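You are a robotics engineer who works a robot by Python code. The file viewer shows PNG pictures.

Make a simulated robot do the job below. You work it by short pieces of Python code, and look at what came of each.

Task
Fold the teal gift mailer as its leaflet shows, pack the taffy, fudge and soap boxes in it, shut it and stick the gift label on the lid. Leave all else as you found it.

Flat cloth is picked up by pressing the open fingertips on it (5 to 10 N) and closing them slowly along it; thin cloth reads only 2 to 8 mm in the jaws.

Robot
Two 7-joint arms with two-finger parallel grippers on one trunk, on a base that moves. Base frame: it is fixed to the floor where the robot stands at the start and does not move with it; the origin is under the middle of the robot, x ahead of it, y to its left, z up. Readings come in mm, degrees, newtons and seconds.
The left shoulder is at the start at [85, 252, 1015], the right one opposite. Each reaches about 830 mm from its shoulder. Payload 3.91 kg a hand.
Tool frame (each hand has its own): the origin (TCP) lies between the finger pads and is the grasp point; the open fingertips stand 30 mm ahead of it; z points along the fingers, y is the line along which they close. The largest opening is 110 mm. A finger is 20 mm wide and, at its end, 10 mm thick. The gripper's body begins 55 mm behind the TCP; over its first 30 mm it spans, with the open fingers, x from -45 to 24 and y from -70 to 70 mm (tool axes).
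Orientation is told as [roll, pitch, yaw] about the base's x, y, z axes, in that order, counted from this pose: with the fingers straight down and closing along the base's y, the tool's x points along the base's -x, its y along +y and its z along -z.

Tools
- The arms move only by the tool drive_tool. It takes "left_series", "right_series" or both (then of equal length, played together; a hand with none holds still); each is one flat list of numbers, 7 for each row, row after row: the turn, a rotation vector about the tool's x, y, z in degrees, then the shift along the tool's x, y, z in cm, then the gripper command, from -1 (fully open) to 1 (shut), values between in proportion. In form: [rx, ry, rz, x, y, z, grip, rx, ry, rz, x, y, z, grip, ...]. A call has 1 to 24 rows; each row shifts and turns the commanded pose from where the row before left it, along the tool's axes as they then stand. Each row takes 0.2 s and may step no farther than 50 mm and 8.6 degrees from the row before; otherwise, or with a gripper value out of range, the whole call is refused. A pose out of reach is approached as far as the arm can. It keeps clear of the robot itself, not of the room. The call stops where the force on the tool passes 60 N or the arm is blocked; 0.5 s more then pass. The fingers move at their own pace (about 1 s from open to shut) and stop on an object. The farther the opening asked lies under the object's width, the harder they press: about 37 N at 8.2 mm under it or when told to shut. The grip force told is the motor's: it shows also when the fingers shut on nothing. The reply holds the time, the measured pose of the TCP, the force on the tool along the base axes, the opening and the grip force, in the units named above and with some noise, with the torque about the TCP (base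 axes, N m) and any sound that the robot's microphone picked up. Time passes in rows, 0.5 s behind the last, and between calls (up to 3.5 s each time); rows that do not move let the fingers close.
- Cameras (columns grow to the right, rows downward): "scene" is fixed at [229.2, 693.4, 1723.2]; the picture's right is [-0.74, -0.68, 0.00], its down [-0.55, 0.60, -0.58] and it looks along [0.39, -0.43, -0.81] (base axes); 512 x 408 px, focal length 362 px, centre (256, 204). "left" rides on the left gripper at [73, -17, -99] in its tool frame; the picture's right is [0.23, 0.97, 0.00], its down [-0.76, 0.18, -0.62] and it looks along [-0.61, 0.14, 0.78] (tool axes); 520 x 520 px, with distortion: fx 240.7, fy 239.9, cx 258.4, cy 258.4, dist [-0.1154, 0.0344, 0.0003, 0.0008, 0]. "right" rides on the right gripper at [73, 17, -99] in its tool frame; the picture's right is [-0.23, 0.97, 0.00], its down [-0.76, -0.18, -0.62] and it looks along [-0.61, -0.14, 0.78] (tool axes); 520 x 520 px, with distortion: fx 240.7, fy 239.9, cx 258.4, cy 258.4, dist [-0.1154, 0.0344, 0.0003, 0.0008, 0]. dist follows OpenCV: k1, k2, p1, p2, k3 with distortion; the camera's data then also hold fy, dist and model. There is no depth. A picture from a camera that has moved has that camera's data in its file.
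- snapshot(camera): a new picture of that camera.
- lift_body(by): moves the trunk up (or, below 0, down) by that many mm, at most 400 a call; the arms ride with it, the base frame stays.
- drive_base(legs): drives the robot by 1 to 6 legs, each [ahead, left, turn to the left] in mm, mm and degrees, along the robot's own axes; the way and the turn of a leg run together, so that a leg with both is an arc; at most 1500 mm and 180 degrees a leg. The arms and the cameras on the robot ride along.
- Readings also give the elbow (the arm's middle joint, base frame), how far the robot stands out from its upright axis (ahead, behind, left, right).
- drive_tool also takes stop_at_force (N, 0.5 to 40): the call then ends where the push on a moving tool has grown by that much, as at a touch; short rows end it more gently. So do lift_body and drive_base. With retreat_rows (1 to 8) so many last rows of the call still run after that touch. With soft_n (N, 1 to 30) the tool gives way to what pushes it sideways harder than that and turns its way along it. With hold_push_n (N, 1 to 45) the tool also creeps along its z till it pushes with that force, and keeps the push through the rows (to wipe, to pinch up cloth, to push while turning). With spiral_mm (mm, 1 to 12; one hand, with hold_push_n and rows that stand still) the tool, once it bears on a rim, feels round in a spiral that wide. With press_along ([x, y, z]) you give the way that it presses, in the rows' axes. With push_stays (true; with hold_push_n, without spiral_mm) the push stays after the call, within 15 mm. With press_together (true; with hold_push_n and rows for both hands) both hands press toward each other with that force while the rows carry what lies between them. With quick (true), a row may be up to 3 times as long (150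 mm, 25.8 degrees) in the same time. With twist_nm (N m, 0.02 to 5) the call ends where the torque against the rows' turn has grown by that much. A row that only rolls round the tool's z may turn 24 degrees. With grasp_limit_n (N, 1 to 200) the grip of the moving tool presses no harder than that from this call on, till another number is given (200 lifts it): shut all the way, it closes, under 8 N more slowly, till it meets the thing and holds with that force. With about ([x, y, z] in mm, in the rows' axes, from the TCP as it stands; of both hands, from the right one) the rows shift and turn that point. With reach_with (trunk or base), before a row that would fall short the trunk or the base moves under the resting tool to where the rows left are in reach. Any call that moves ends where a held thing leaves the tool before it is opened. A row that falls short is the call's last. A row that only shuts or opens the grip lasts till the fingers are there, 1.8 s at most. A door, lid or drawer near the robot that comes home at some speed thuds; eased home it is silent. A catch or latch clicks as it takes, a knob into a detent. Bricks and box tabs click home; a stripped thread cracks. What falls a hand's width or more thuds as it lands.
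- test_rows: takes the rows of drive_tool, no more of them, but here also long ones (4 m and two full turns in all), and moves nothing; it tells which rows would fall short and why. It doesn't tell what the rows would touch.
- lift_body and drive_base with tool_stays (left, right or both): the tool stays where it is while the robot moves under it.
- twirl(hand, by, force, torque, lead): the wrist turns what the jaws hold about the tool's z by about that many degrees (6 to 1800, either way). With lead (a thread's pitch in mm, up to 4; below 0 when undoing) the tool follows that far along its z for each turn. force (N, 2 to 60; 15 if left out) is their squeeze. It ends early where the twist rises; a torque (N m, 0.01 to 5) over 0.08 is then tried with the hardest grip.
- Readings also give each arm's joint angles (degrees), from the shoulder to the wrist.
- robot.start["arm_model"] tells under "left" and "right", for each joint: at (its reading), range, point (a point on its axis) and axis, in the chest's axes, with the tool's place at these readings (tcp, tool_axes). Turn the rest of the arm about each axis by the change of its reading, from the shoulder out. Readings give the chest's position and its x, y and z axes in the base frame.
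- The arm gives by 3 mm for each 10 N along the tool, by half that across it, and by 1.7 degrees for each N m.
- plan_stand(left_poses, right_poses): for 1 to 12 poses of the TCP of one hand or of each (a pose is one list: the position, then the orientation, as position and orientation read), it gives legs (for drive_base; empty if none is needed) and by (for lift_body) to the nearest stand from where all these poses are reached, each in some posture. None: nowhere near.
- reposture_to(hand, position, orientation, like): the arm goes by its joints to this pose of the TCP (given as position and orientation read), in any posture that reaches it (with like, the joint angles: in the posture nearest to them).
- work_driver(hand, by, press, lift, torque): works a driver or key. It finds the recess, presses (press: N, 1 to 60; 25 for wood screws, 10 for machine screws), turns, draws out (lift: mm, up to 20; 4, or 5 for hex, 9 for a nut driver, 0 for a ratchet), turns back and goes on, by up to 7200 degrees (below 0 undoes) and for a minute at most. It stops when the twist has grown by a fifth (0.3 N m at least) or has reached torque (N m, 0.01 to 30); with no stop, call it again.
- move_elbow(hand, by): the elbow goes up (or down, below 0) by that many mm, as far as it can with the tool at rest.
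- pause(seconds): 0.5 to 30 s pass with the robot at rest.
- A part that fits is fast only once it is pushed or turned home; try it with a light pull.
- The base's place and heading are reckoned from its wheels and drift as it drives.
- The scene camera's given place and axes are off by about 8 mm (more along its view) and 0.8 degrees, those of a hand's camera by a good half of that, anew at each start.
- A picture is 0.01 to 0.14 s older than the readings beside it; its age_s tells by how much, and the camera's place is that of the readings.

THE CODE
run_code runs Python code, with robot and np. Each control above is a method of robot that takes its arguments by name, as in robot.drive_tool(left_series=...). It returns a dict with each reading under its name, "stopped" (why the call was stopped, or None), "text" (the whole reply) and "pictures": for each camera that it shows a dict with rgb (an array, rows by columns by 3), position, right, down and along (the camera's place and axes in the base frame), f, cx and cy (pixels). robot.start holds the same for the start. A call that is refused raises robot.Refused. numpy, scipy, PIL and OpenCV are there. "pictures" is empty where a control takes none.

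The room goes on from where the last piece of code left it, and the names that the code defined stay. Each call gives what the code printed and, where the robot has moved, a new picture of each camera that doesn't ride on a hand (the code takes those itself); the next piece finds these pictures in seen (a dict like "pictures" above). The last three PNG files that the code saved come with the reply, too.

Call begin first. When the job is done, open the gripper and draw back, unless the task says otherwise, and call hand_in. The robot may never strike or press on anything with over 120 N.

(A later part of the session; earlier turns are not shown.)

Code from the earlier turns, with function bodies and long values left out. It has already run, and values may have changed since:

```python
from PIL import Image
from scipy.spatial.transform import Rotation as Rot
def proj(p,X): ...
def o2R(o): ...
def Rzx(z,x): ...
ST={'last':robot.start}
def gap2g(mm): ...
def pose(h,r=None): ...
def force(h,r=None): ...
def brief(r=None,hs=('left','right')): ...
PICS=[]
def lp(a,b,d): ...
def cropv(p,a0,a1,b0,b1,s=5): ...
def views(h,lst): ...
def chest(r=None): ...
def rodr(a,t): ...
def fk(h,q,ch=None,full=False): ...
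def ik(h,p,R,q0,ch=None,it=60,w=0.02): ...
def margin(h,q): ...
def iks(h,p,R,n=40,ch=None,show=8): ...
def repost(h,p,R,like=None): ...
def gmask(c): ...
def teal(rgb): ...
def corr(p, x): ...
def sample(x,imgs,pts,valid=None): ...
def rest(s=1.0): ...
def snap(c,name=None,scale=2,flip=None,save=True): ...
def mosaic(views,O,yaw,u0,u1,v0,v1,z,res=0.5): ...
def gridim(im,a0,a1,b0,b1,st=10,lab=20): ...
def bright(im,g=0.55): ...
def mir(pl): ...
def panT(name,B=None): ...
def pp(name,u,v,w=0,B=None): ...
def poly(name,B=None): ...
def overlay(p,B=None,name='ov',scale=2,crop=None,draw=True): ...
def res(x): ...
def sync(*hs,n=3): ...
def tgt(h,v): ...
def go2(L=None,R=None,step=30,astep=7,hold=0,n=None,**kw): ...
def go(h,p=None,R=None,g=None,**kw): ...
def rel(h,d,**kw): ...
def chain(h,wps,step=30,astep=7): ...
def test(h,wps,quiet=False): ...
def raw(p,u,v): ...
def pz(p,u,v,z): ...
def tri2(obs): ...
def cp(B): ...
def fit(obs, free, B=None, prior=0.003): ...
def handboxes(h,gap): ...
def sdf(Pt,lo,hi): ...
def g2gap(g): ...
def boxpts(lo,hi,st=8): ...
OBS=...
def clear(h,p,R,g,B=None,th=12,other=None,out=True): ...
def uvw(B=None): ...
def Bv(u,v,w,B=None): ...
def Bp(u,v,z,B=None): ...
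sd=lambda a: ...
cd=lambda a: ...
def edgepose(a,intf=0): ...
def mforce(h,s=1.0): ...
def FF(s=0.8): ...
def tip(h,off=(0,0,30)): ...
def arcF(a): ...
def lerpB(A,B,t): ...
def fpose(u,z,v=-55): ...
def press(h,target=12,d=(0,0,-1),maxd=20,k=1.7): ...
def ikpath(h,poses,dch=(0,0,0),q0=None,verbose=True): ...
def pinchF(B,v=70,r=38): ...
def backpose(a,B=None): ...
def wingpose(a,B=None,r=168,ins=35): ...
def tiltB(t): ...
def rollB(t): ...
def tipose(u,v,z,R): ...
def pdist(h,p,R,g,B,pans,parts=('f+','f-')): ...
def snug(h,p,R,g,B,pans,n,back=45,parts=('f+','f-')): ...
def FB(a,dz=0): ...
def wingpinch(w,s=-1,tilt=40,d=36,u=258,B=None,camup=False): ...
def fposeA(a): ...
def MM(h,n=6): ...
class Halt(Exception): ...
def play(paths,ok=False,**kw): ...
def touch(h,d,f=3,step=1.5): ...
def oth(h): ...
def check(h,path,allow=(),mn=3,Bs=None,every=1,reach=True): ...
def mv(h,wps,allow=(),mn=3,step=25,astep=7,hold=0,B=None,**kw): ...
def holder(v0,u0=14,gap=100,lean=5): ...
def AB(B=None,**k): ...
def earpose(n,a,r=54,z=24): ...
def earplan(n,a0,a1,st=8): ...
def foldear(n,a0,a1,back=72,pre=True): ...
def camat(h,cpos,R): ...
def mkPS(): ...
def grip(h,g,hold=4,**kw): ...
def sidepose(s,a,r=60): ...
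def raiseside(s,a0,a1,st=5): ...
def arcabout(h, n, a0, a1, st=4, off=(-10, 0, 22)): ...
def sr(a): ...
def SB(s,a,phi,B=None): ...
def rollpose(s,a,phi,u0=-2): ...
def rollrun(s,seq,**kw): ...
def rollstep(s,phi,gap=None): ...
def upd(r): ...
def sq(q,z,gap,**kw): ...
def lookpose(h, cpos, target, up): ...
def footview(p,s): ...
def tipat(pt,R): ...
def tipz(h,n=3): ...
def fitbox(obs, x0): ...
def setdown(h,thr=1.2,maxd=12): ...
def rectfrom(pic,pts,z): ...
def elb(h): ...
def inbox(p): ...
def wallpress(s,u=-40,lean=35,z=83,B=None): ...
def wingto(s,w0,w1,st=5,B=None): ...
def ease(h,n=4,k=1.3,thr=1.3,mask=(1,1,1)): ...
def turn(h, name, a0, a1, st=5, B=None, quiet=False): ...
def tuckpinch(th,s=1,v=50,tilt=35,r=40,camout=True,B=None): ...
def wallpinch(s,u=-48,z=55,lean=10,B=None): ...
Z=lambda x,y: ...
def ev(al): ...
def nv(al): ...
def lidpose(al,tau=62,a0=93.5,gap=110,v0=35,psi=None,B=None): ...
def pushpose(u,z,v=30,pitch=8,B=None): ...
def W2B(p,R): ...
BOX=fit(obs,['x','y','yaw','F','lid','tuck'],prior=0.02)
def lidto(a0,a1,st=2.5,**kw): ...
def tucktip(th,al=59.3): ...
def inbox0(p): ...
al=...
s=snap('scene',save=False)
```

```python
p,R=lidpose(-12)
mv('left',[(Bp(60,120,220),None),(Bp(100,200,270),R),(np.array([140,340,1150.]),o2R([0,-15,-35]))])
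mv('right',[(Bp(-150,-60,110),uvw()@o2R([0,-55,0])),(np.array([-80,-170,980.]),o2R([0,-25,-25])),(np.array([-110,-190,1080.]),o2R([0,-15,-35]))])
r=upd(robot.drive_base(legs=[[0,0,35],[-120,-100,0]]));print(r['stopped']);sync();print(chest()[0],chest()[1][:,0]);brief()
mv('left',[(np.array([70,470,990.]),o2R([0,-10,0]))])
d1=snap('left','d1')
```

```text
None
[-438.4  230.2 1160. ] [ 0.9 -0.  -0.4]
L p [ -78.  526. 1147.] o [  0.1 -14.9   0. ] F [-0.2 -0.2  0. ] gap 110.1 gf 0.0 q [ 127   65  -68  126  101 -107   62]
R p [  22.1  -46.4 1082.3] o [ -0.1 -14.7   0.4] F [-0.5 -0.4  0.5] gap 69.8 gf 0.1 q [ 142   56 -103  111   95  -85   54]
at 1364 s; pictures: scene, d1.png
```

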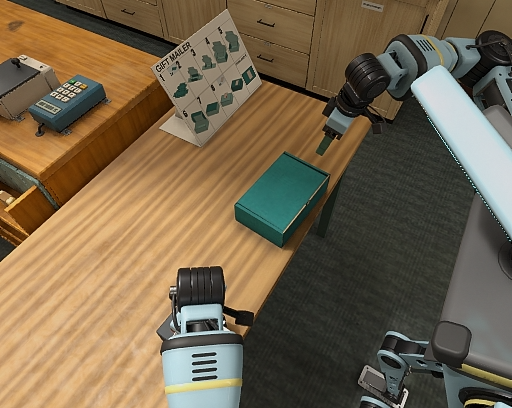

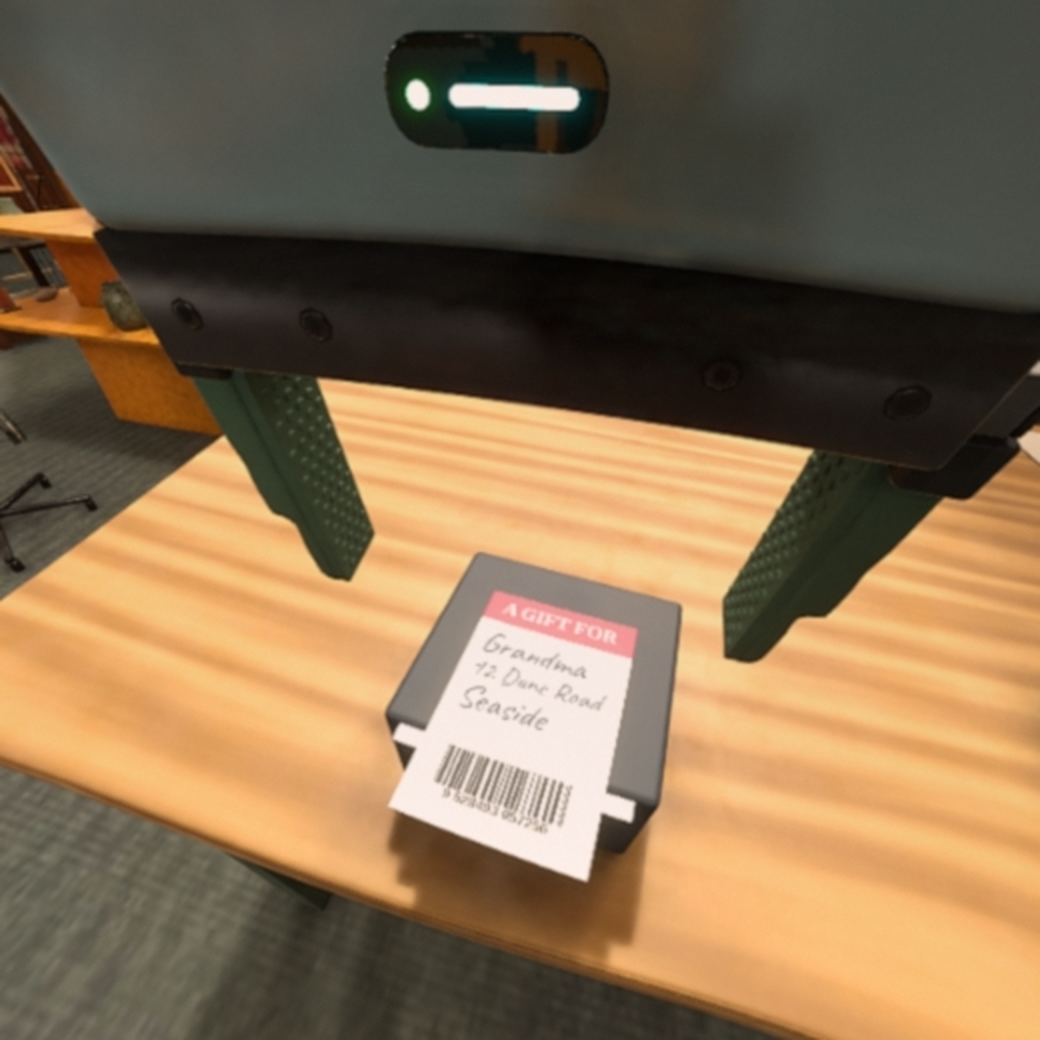

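```python
h='left'
def labR(yaw=0,pitch=0,roll=0): return Rot.from_euler('z',yaw,degrees=True).as_matrix()@Rot.from_euler('y',pitch,degrees=True).as_matrix()@Rot.from_euler('x',roll,degrees=True).as_matrix()@Rzx([1,0,0],[0,1,0])
wps=[(np.array([20,470,1000.]),labR(0,55)),(np.array([-10,470,940.]),labR(0,25))]
mv(h,wps);d2=snap('left','d2',flip=False)
mv(h,[(np.array([-35,470,885.]),labR(0,0))]);d3=snap('left','d3',flip=False);brief()
```

```text
L p [-35.  469.2 885.6] o [ 90.3  -0.  -89.9] F [0.4 0.3 0.3] gap 110.1 gf 0.0 q [  80   56 -111  129  -52  -88   22]
R p [  22.   -46.3 1082.3] o [ -0.1 -14.8   0.4] F [ 0.9  0.4 -0.4] gap 69.8 gf 0.1 q [ 142   56 -103  111   95  -84   54]
at 1369 s; pictures: scene, d2.png, d3.png
```

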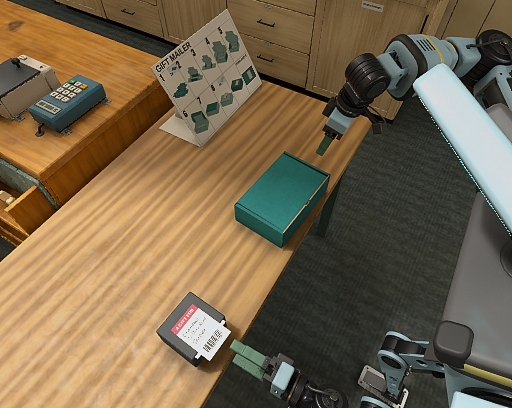

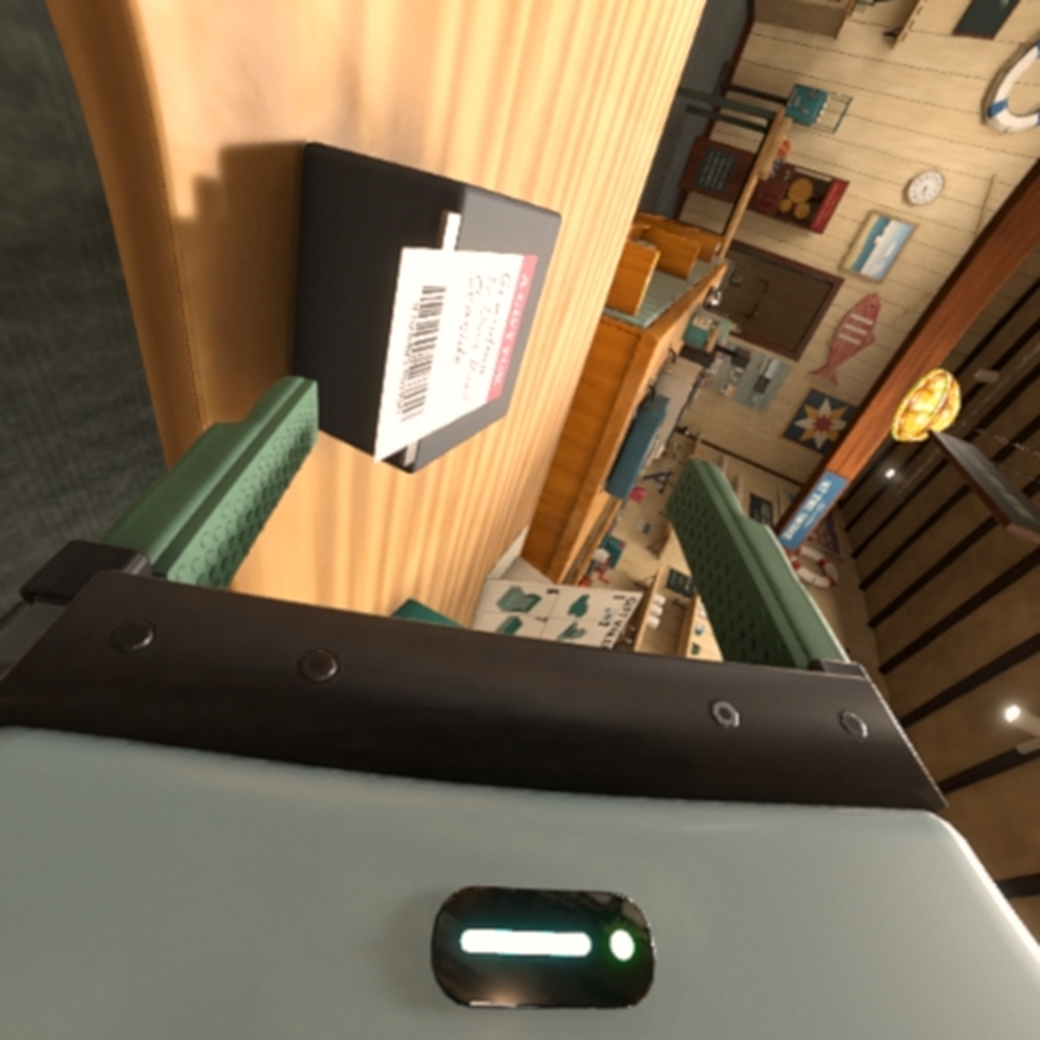

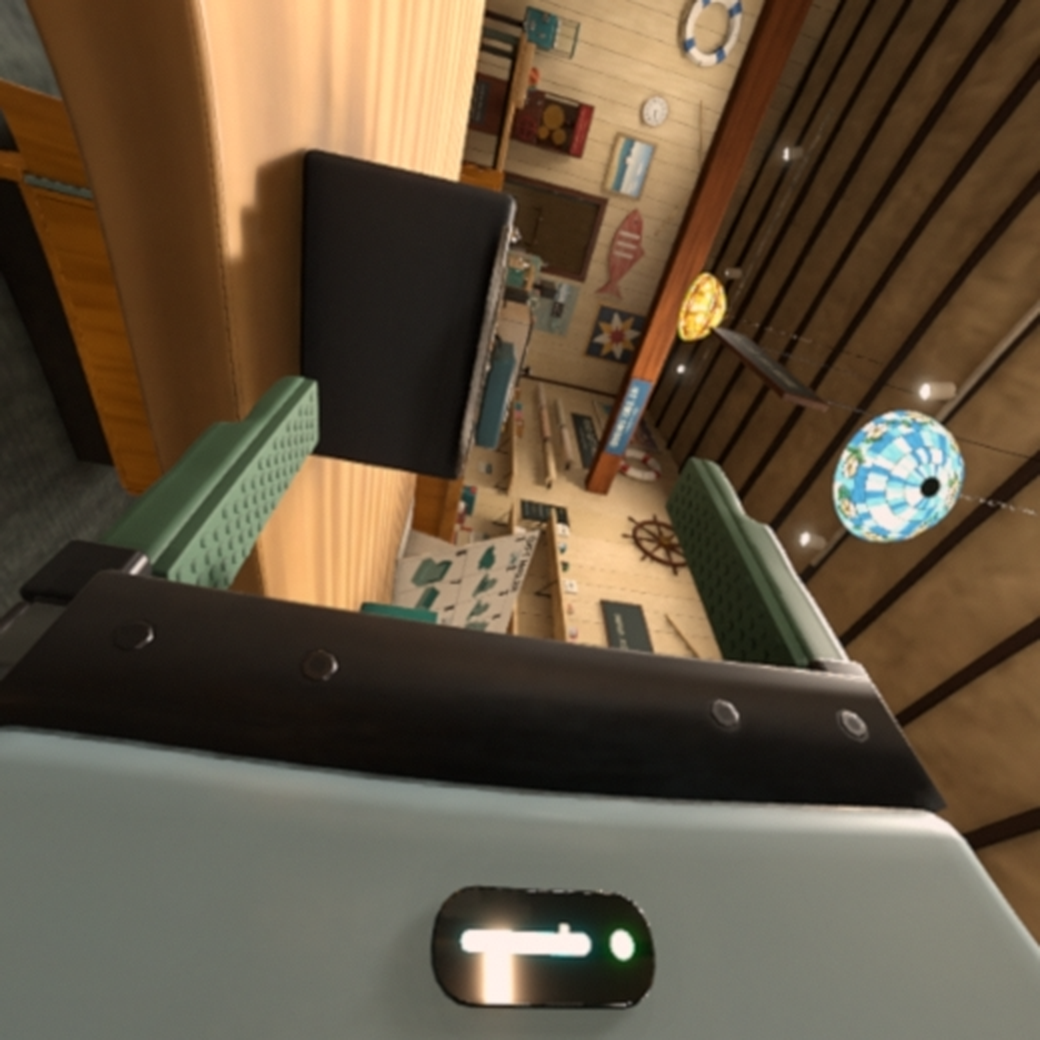

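```python
LC=[tri2([(d1,493,591),(d2,538,256)]),tri2([(d1,638,628),(d2,499,397)]),tri2([(d1,587,881),(d2,374,459)]),tri2([(d1,389,804),(d2,402,249)])]
print(LC)
print(tri2([(d1,393,738),(d2,447,212)]),tri2([(d1,401,724),(d2,460,214)]),tri2([(d1,386,716),(d2,467,187),(d3,511,196)]),tri2([(d1,659,803),(d2,413,472),(d3,456,478)]),tri2([(d1,478,552),(d2,561,214)]))
grip(h,gap2g(40),hold=3)
mv(h,[(np.array([-35,470,852.]),labR(0,-6))]);d4=snap('left','d4',flip=False);brief(hs=(h,))
```

```text
[(array([142.5, 500.8, 876.6]), array([0.1, 0.1])), (array([137.6, 423.8, 875.8]), array([0.6, 0.6])), (array([ 24.4, 435. , 874.2]), array([0.9, 0.9])), (array([ 31. , 510.5, 874.6]), array([0.1, 0.1]))]
(array([ 56.3, 520.2, 873.1]), array([0.1, 0.1])) (array([ 62.7, 519.4, 874.2]), array([0.5, 0.5])) (array([ 65.3, 528.5, 873.2]), array([1.6, 0.8, 1.5])) (array([ 57. , 411.5, 873.2]), array([1.3, 0.2, 1.1])) (array([173.4, 518.8, 872. ]), array([0.2, 0.2]))
L p [-33.7 469.4 851.6] o [ 96.2   0.  -90. ] F [ 0.4  0.5 -0.6] gap 39.7 gf 0.1 q [  75   52 -112  119  -61  -90   28]
at 1373 s; pictures: scene, d4.png
```

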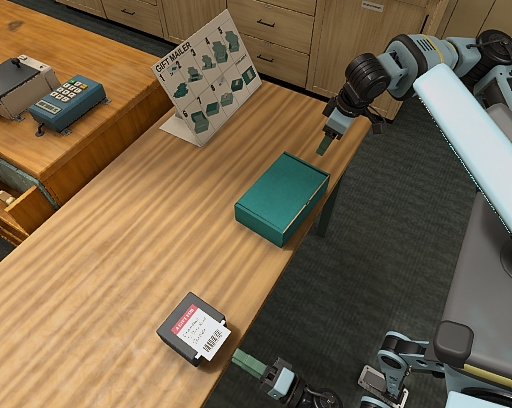

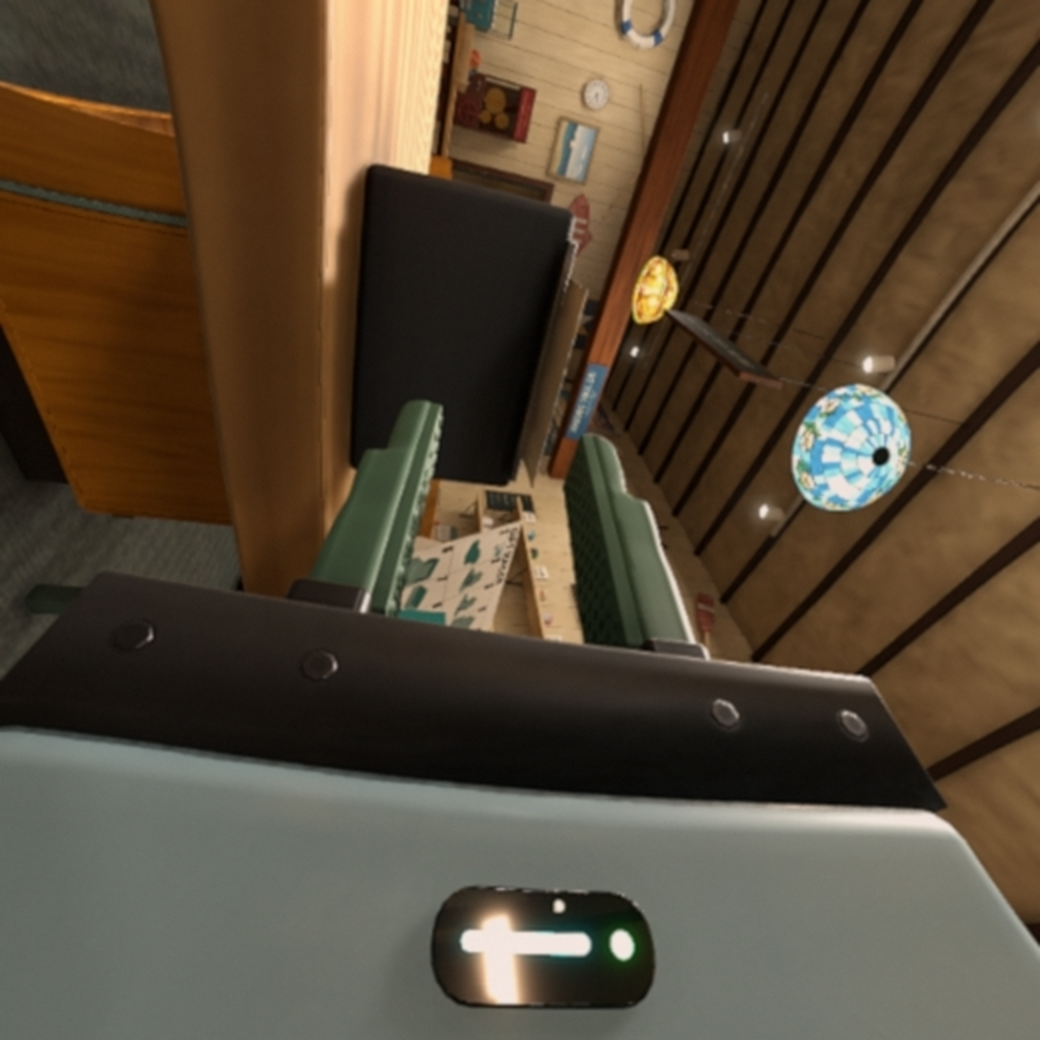

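```python
tg=np.array([490,-440,880.])
for p in PICS:
    d=tg-p['position']
    if p['cam']!='scene' and np.linalg.norm(d)<330: print(p['id'],p['cam'],p['position'].round(),np.linalg.norm(d).round(),proj(p,tg).round())
import glob;print(sorted(glob.glob('*.png')))
```

```text
1 right [ 415. -274. 1074.] 266.0 [[-5824. -5185.]]
2 right [ 415. -381. 1070.] 213.0 [[-4480. -9794.]]
3 right [ 355. -384.  963.] 168.0 [[157.  89.]]
4 right [ 355. -253.  967.] 246.0 [[-23. 141.]]
50 right [ 335. -226.  968.] 278.0 [[-17561360. -10595502.]]
51 right [ 335. -226.  968.] 278.0 [[-17434018. -10519306.]]
52 right [ 353. -163.  932.] 313.0 [[-6940. -5491.]]
53 right [ 353. -163.  932.] 313.0 [[-7076. -5595.]]
138 right [ 291. -263.  998.] 292.0 [[138. 365.]]
139 right [ 288. -260.  925.] 274.0 [[111. 446.]]
['a.png', 'b.png', 'c.png', 'd1.png', 'd2.png', 'd3.png', 'd4.png', 'feet.png', 'l.png', 'l0.png', 'l1.png', 'l2.png', 'leaf.png', 'left.png', 'ov.png', 'p120.png', 'p121.png', 'r.png', 'r0.png', 'r1.png', 'r2.png', 'right.png', 's.png', 'scene.png', 'top.png', 'v0.png', 'v1.png', 'v2.png', 'z.png']
at 1373 s; pictures: none, as the robot has not moved
```

```python
im=cropv(PICS[3],0.38,1.0,0.5,0.92,s=5.5);Image.fromarray(im).save('z.png')
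im=cropv(PICS[3],0.78,1.0,0.58,0.88,s=12);Image.fromarray(im).save('a.png');print(im.shape)
```

```text
(1105, 1127, 3)
at 1373 s; pictures: z.png, a.png
```

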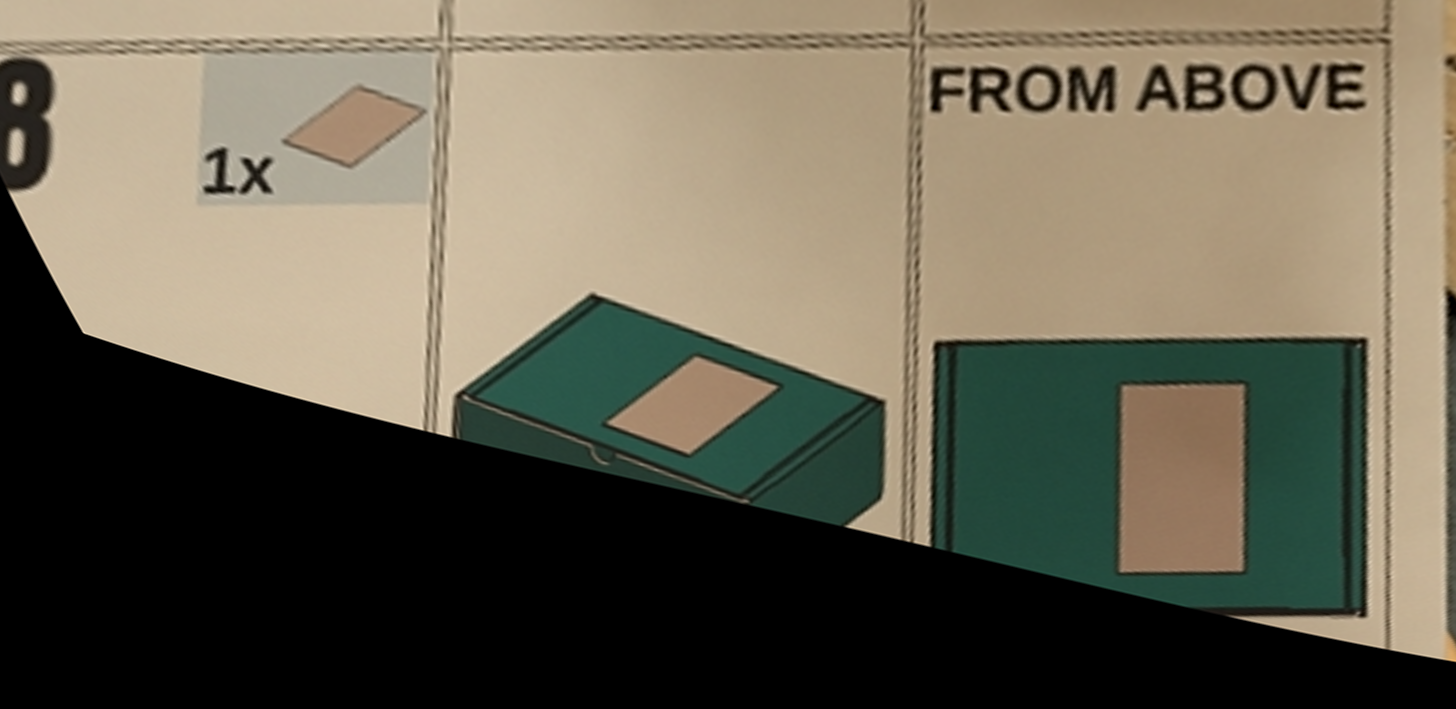

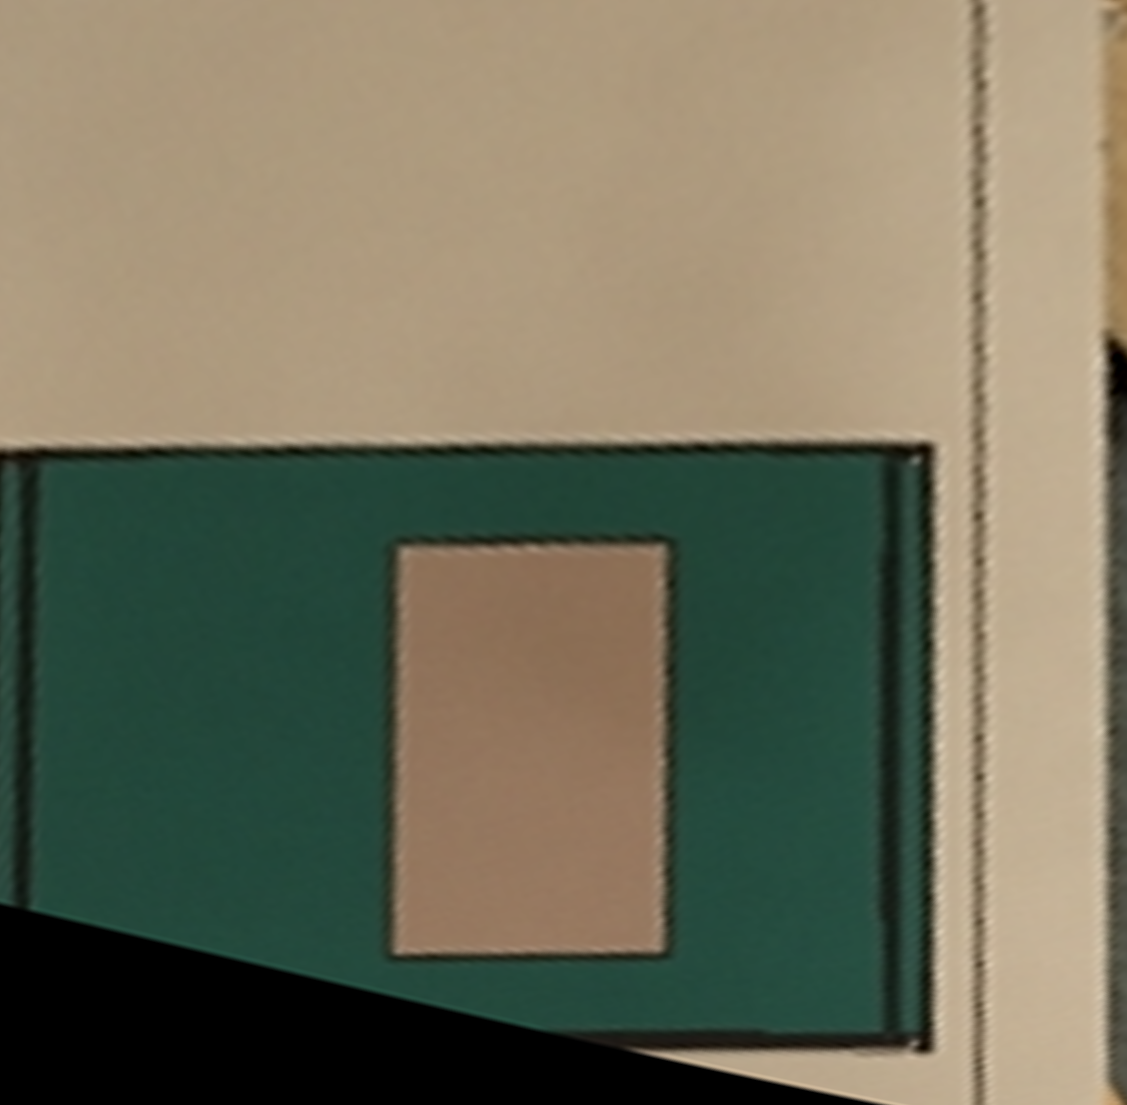

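```python
h='right'
grip(h,-1,hold=3)
mv(h,[(Bp(-35,-17,215),uvw()@o2R([0,0,0]))]);a=snap('right','r');overlay(a,name='r')
h='left';yb=BOX['yaw']
wps=[(np.array([15,474,874.5]),labR(-5.3)),(np.array([-30,478,900]),labR(-5.3)),(np.array([-30,300,960]),labR(-5.3)),(Bp(-80,-19,150),labR(yb,7)),(Bp(-70,-19,96),labR(yb,7)),(Bp(-120,-19,100),labR(yb,7))]
ikpath(h,wps);
```

```text
l [  84   57 -110  120  -51  -75   29] err 0 margin 23 elbow [-249.  744. 1035.]
   l [  83   62 -112  131  -53  -79   25] err 0 margin 13 elbow [-273.  762. 1046.]
   l [  84   29 -102  131  -38  -99    2] err 0 margin 13 elbow [-164.  620.  989.]
   l [ 76 -20 -85  72 -34 -84  -7] err 17 margin 3 elbow [-186.  340.  961.]
   l [ 71 -20 -86  64 -39 -78  -2] err 24 margin 3 elbow [-201.  340.  944.]
   l [ 69 -20 -90  73 -39 -85  -3] err 4 margin 3 elbow [-211.  340.  933.]
at 1376 s; pictures: scene, r.png
```

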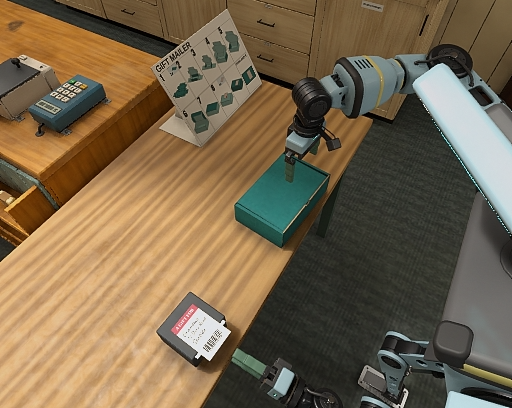

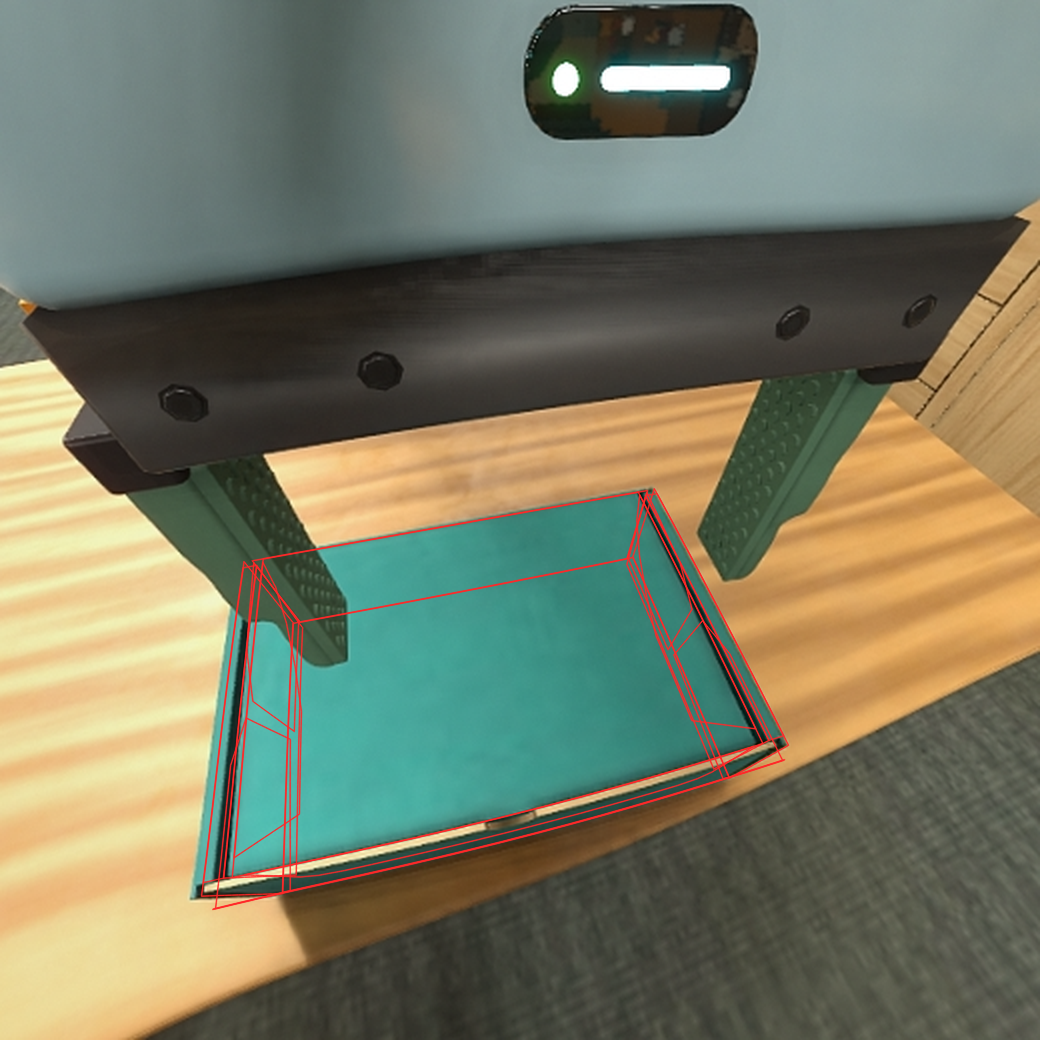

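```python
h='left';DISP=OBS.pop('disp');OBS['disp']=([58,405,800],[180,532,874])
Rl=labR(-5.3);E=np.array([27.7,472.75,874.4])
grip(h,gap2g(30),hold=2)
mv(h,[(E-Rl[:,2]*55,Rl)]);sync(h)
mv(h,[(E-Rl[:,2]*11,Rl)],step=8,mn=2);sync(h)
go(h,E-Rl[:,2]*11,Rl)
d5=snap('left','l',flip=False);brief(hs=(h,));print(FF())
s0=snap('scene',save=False);overlay(s0,name='s',scale=6,draw=False,crop=(850,1650,1750,2448))
```

```text
L p [ 17.  474.1 874.4] o [ 89.9  -0.1 -95.3] F [0.  0.2 0.6] gap 29.8 gf 0.0 q [  84   56 -110  120  -51  -75   29]
{'left': array([-0.2,  0.1,  0. ]), 'right': array([ 0.1, -0.1,  0.1])}
at 1384 s; pictures: scene, l.png, s.png
```

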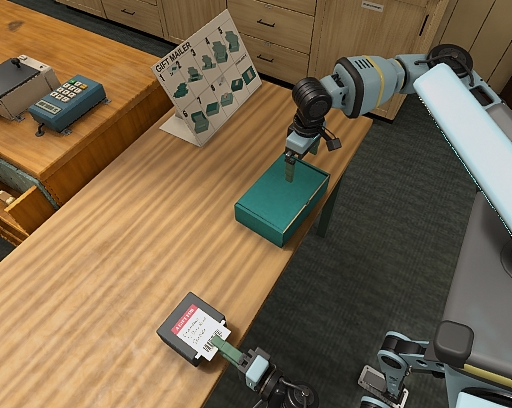

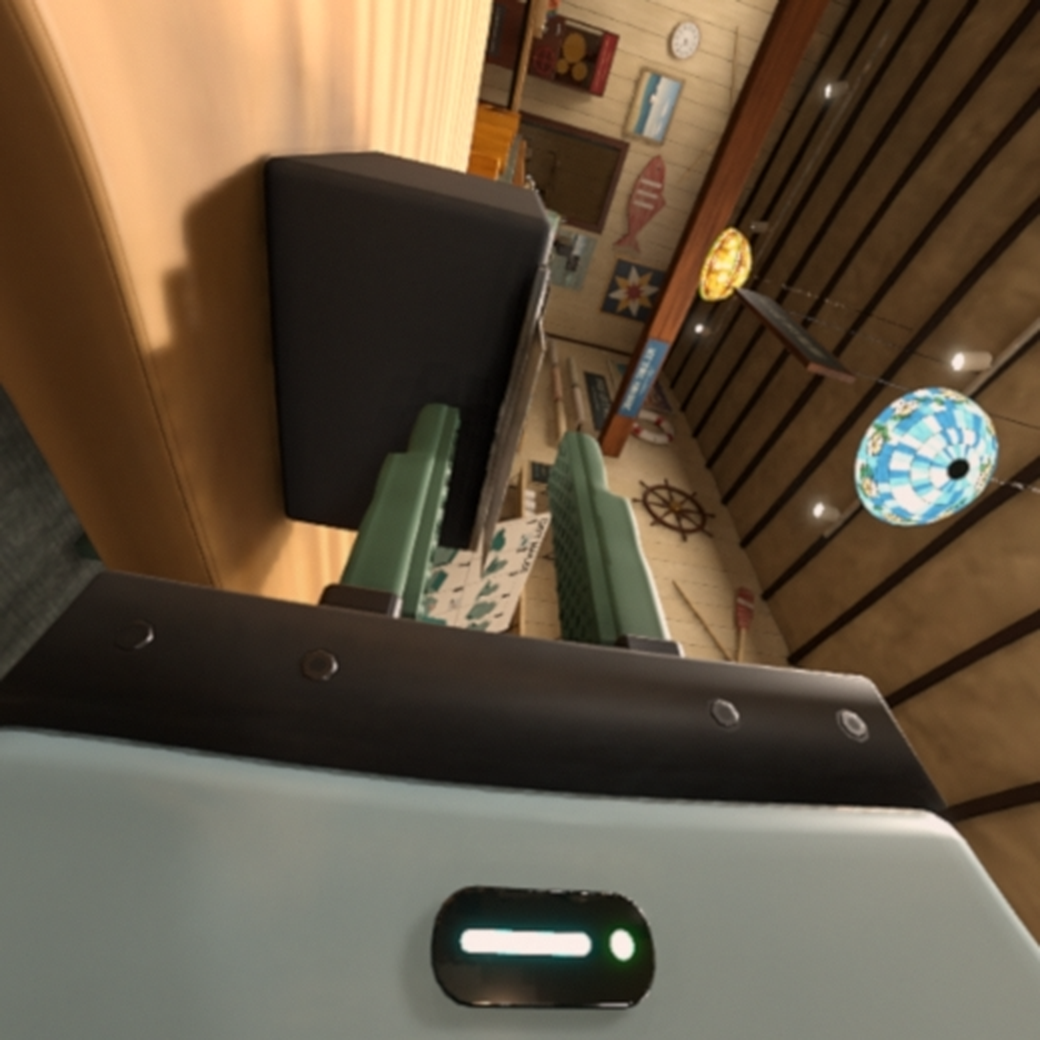

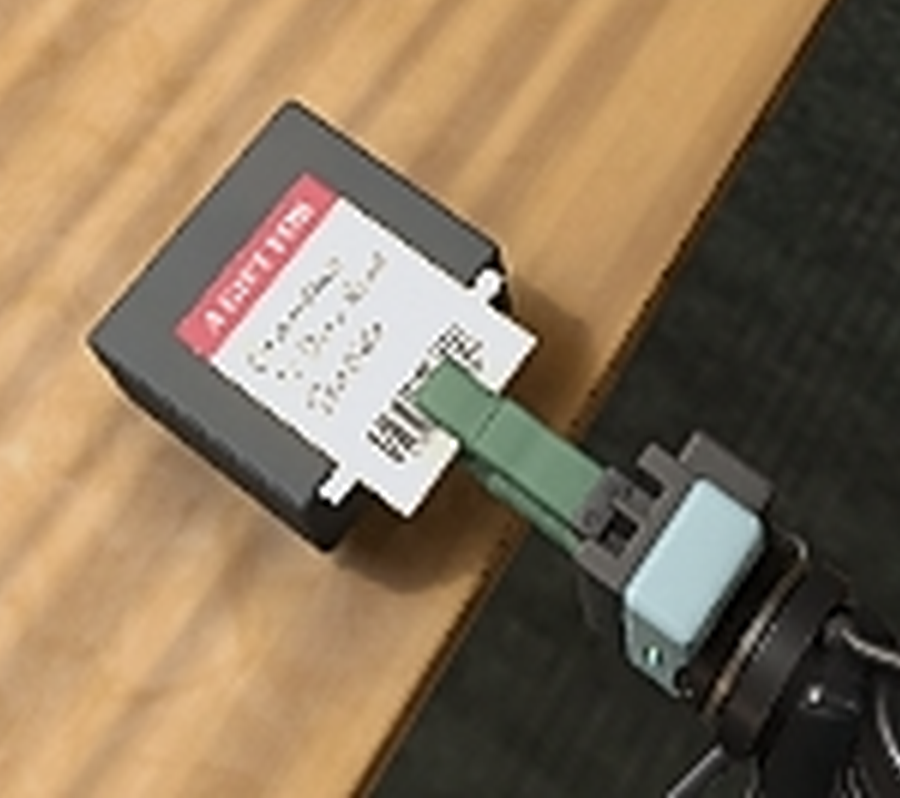

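```python
h='left'
grip(h,gap2g(6),hold=3);print(FF(0.5)[h]);grip(h,1,hold=6,grasp_limit_n=30);print(FF()[h],ST['last']['left_finger_gap'],ST['last']['left_grip_force'])
ease(h,mask=(0,0,1))
d=-Rl[:,2]*cd(8)+np.array([0,0,sd(8)])
for i in range(6):
    rel(h,d*2,n=2);f=FF(0.5)[h];print(i,f,pose(h)[0])
    if np.linalg.norm(f)>8: break
d6=snap('left','l',flip=False);s1=snap('scene',save=False);overlay(s1,name='s',scale=6,draw=False,crop=(850,1650,1750,2448))
```

```text
[ 0.3 -0.1  0.2]
[0.3 0.1 2.3] 0.0 18.8
0 [-0.4 -0.3  0.2] [ 13.5 474.7 876.7]
1 [ 0.6 -0.3  0.2] [ 13.6 473.7 876.4]
2 [0.1 0.  0.1] [ 11.7 473.9 876.1]
3 [-0.3 -0.2  0.1] [  8.2 474.5 877.4]
4 [0.2 0.1 0.5] [  7.7 474.5 877.4]
5 [0.1 0.2 0.1] [  6.7 474.6 877.2]
at 1398 s; pictures: scene, l.png, s.png
```

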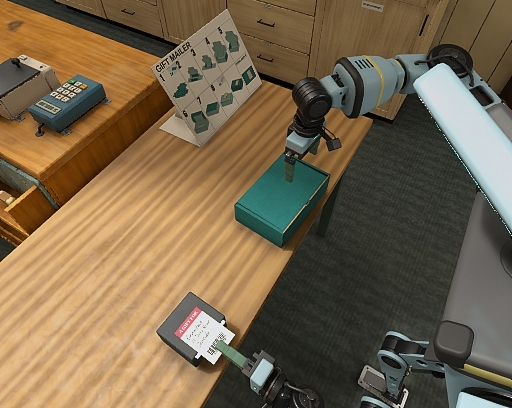

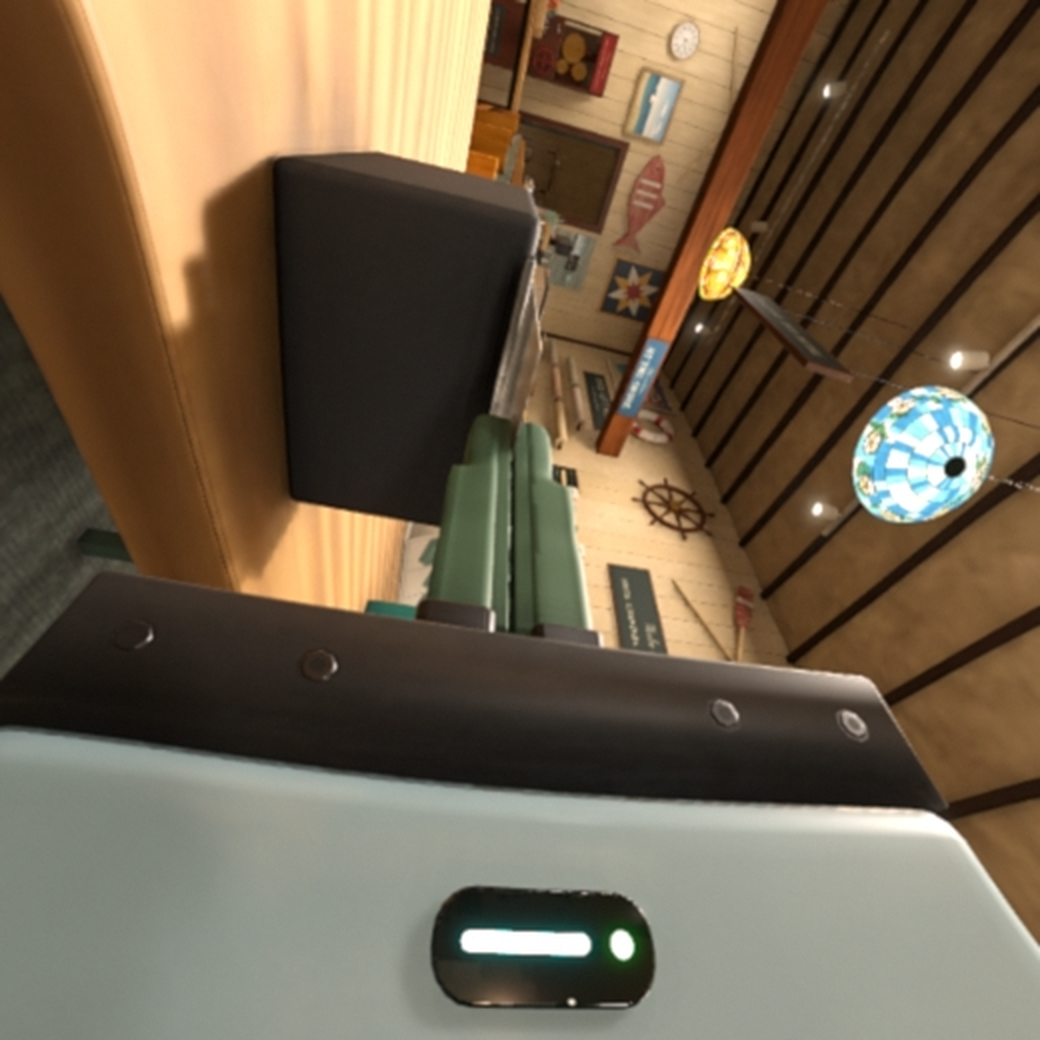

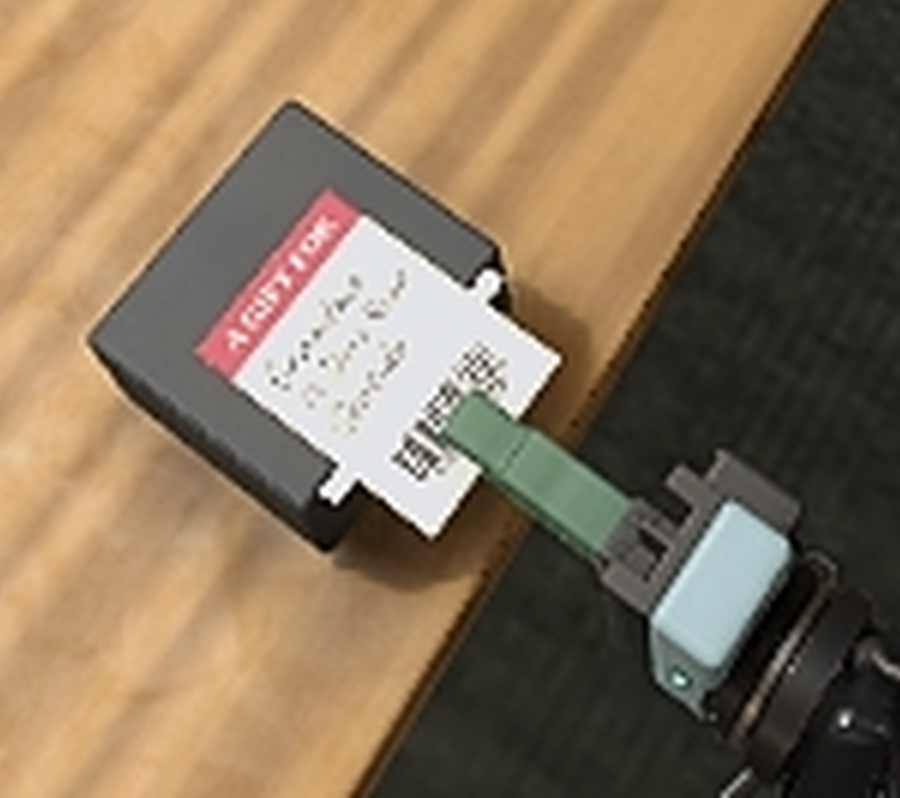

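```python
h='left'
rel(h,[-15,1.5,15],step=5);rel(h,[-5,0,70],step=15);print(FF(),ST['last']['left_finger_gap'],ST['last']['left_grip_force'])
s1=snap('scene',save=False);overlay(s1,name='s',scale=6,draw=False,crop=(850,1650,1750,2448))
mv('right',[(np.array([40,-60,1040.]),o2R([0,0,0]))])
r=upd(robot.drive_base(legs=[[0,-240,0]]));print(r['stopped']);sync();print(chest()[0]);brief()
```

```text
{'left': array([ 0. , -0.1, -0.2]), 'right': array([-0.2,  0.3, -0.2])} 0.0 18.9
None
[-440.1  -12.  1161.3]
L p [-15.8 231.9 963.1] o [ 89.8  -0.2 -95.5] F [ 0.3  0.3 -0.3] gap 0.0 gf 18.8 q [  91   65 -109  138  -43  -76   19]
R p [  34.7 -305.8 1039.6] o [ 0.3  0.  -0.2] F [ 0.4 -0.1  0.7] gap 110.0 gf 0.0 q [ 134   51 -103   98  102  -90   45]
at 1406 s; pictures: scene, s.png
```

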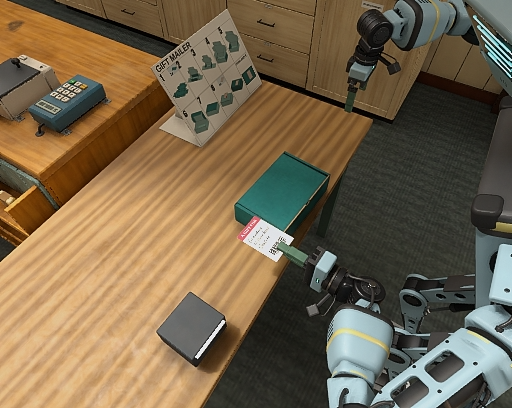

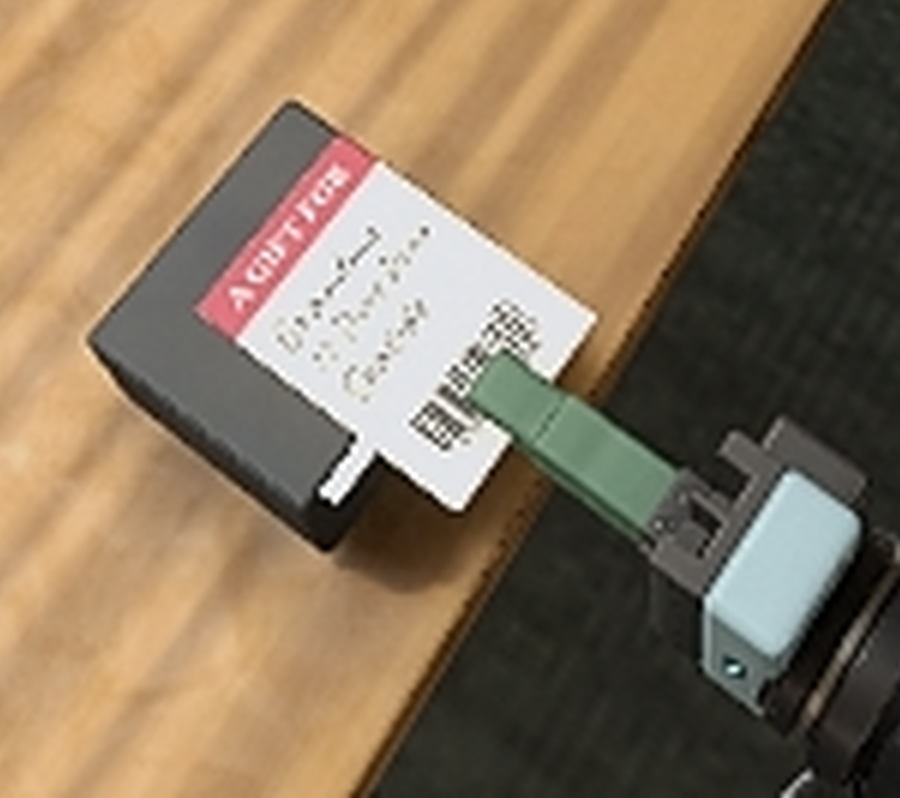

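```python
h='right';Rr=uvw()@o2R([0,0,90])
mv(h,[(Bp(10,-120,230),uvw()@o2R([0,0,60])),(Bp(15,-70,215),Rr)]);sync(h)
a0=snap('right','r0')
h='left';yb=BOX['yaw']
BOX['a']['F']=90
print(test(h,[(Bp(-70,100,160),labR(yb,7)),(Bp(-68,-19,125),labR(yb,7)),(Bp(-68,-19,96),labR(yb,7)),(Bp(-120,-19,100),labR(yb,7))]))
```

```text
left every row is in reach
True
at 1411 s; pictures: scene, r0.png
```

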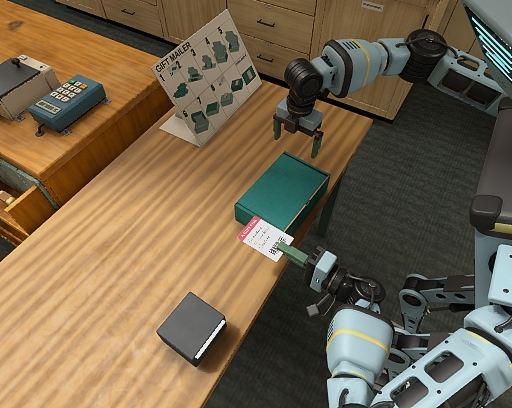

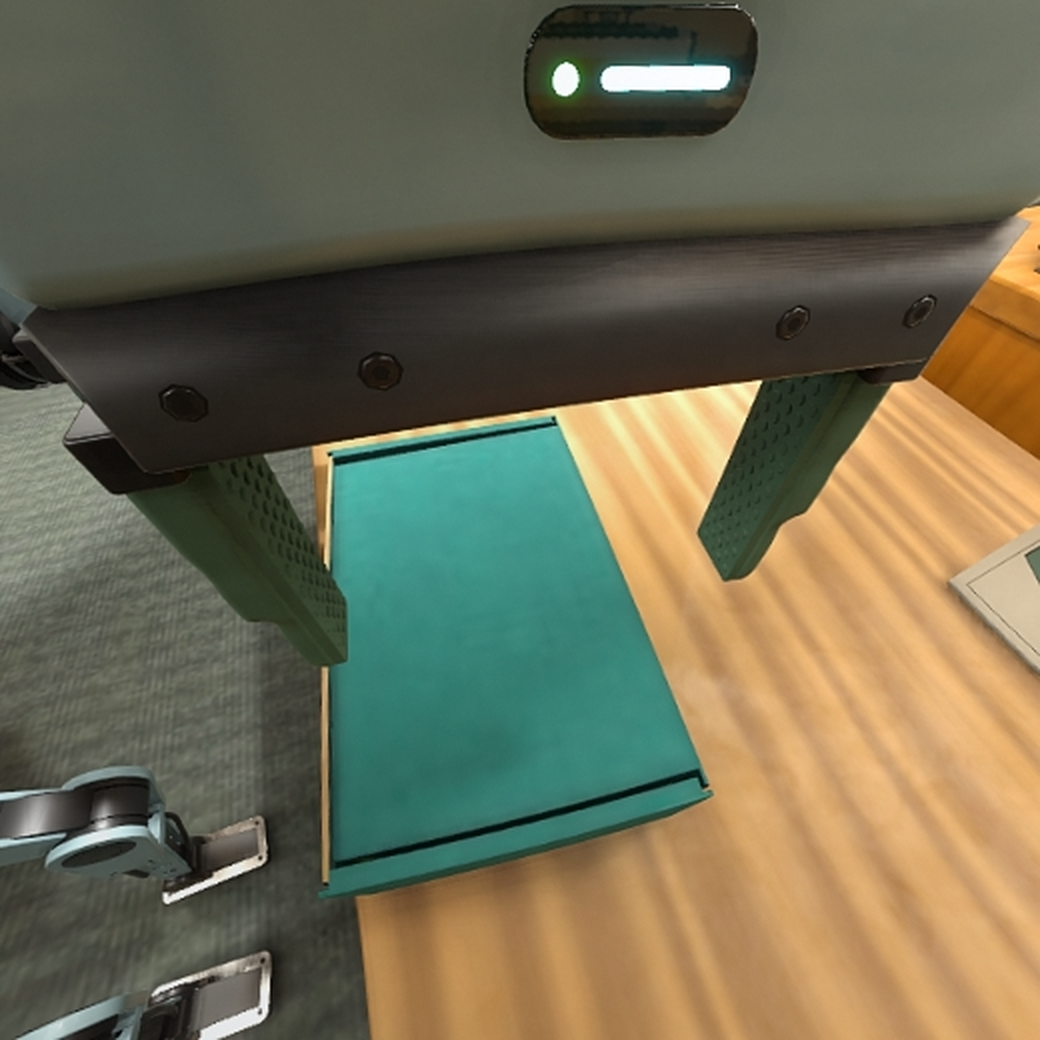

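```python
BOX=fit([(a0,'SL',-82.5,207,328,452,-1.5),(a0,'SL',82.5,207,555,416,-1.5),(a0,'SR',82.5,-207,714,795,-1.5),(a0,'SR',-82.5,-207,318,897,-1.5)],['x','y','yaw'])
h='left';yb=BOX['yaw']
LT=np.array([[x,0,z] for x,z in((38,124.5),(-38,124.5),(-38,11),(38,11))])  # label corners in the tool frame (nominal)
def labpose(zt,pitch=7,du=0,dv=0,dyaw=0):
    R=labR(BOX['yaw']+dyaw,pitch);return Bp(56.7+du,-19.5+dv,zt)-R@np.array([0,0,124.5]),R
mv(h,[(Bp(-70,120,165),labR(yb,5)),labpose(140),labpose(108)],step=20);sync(h);go(h,*labpose(108))
a1=snap('right','r1')
mv('right',[(Bp(45,-30,215),Rr)]);a2=snap('right','r2');brief()
```

```text
{'x': 104.0, 'y': 12.6, 'yaw': -6.7} res [ 0.1  0.9  0.2  0.8  1.1 -0.7 -1.1 -0.3]
L p [ 35.6   2.1 924. ] o [ 83.   -0.  -96.9] F [-0.7 -0.8 -0.5] gap 0.0 gf 18.6 q [  90   20 -103  113  -24  -90    9]
R p [ 145.1  -22.7 1017.3] o [-0.2 -0.2 83.6] F [-0.2  0.4 -0.8] gap 110.0 gf 0.2 q [123  -4 -96  41 100 -91 -39]
at 1418 s; pictures: scene, r1.png, r2.png
```

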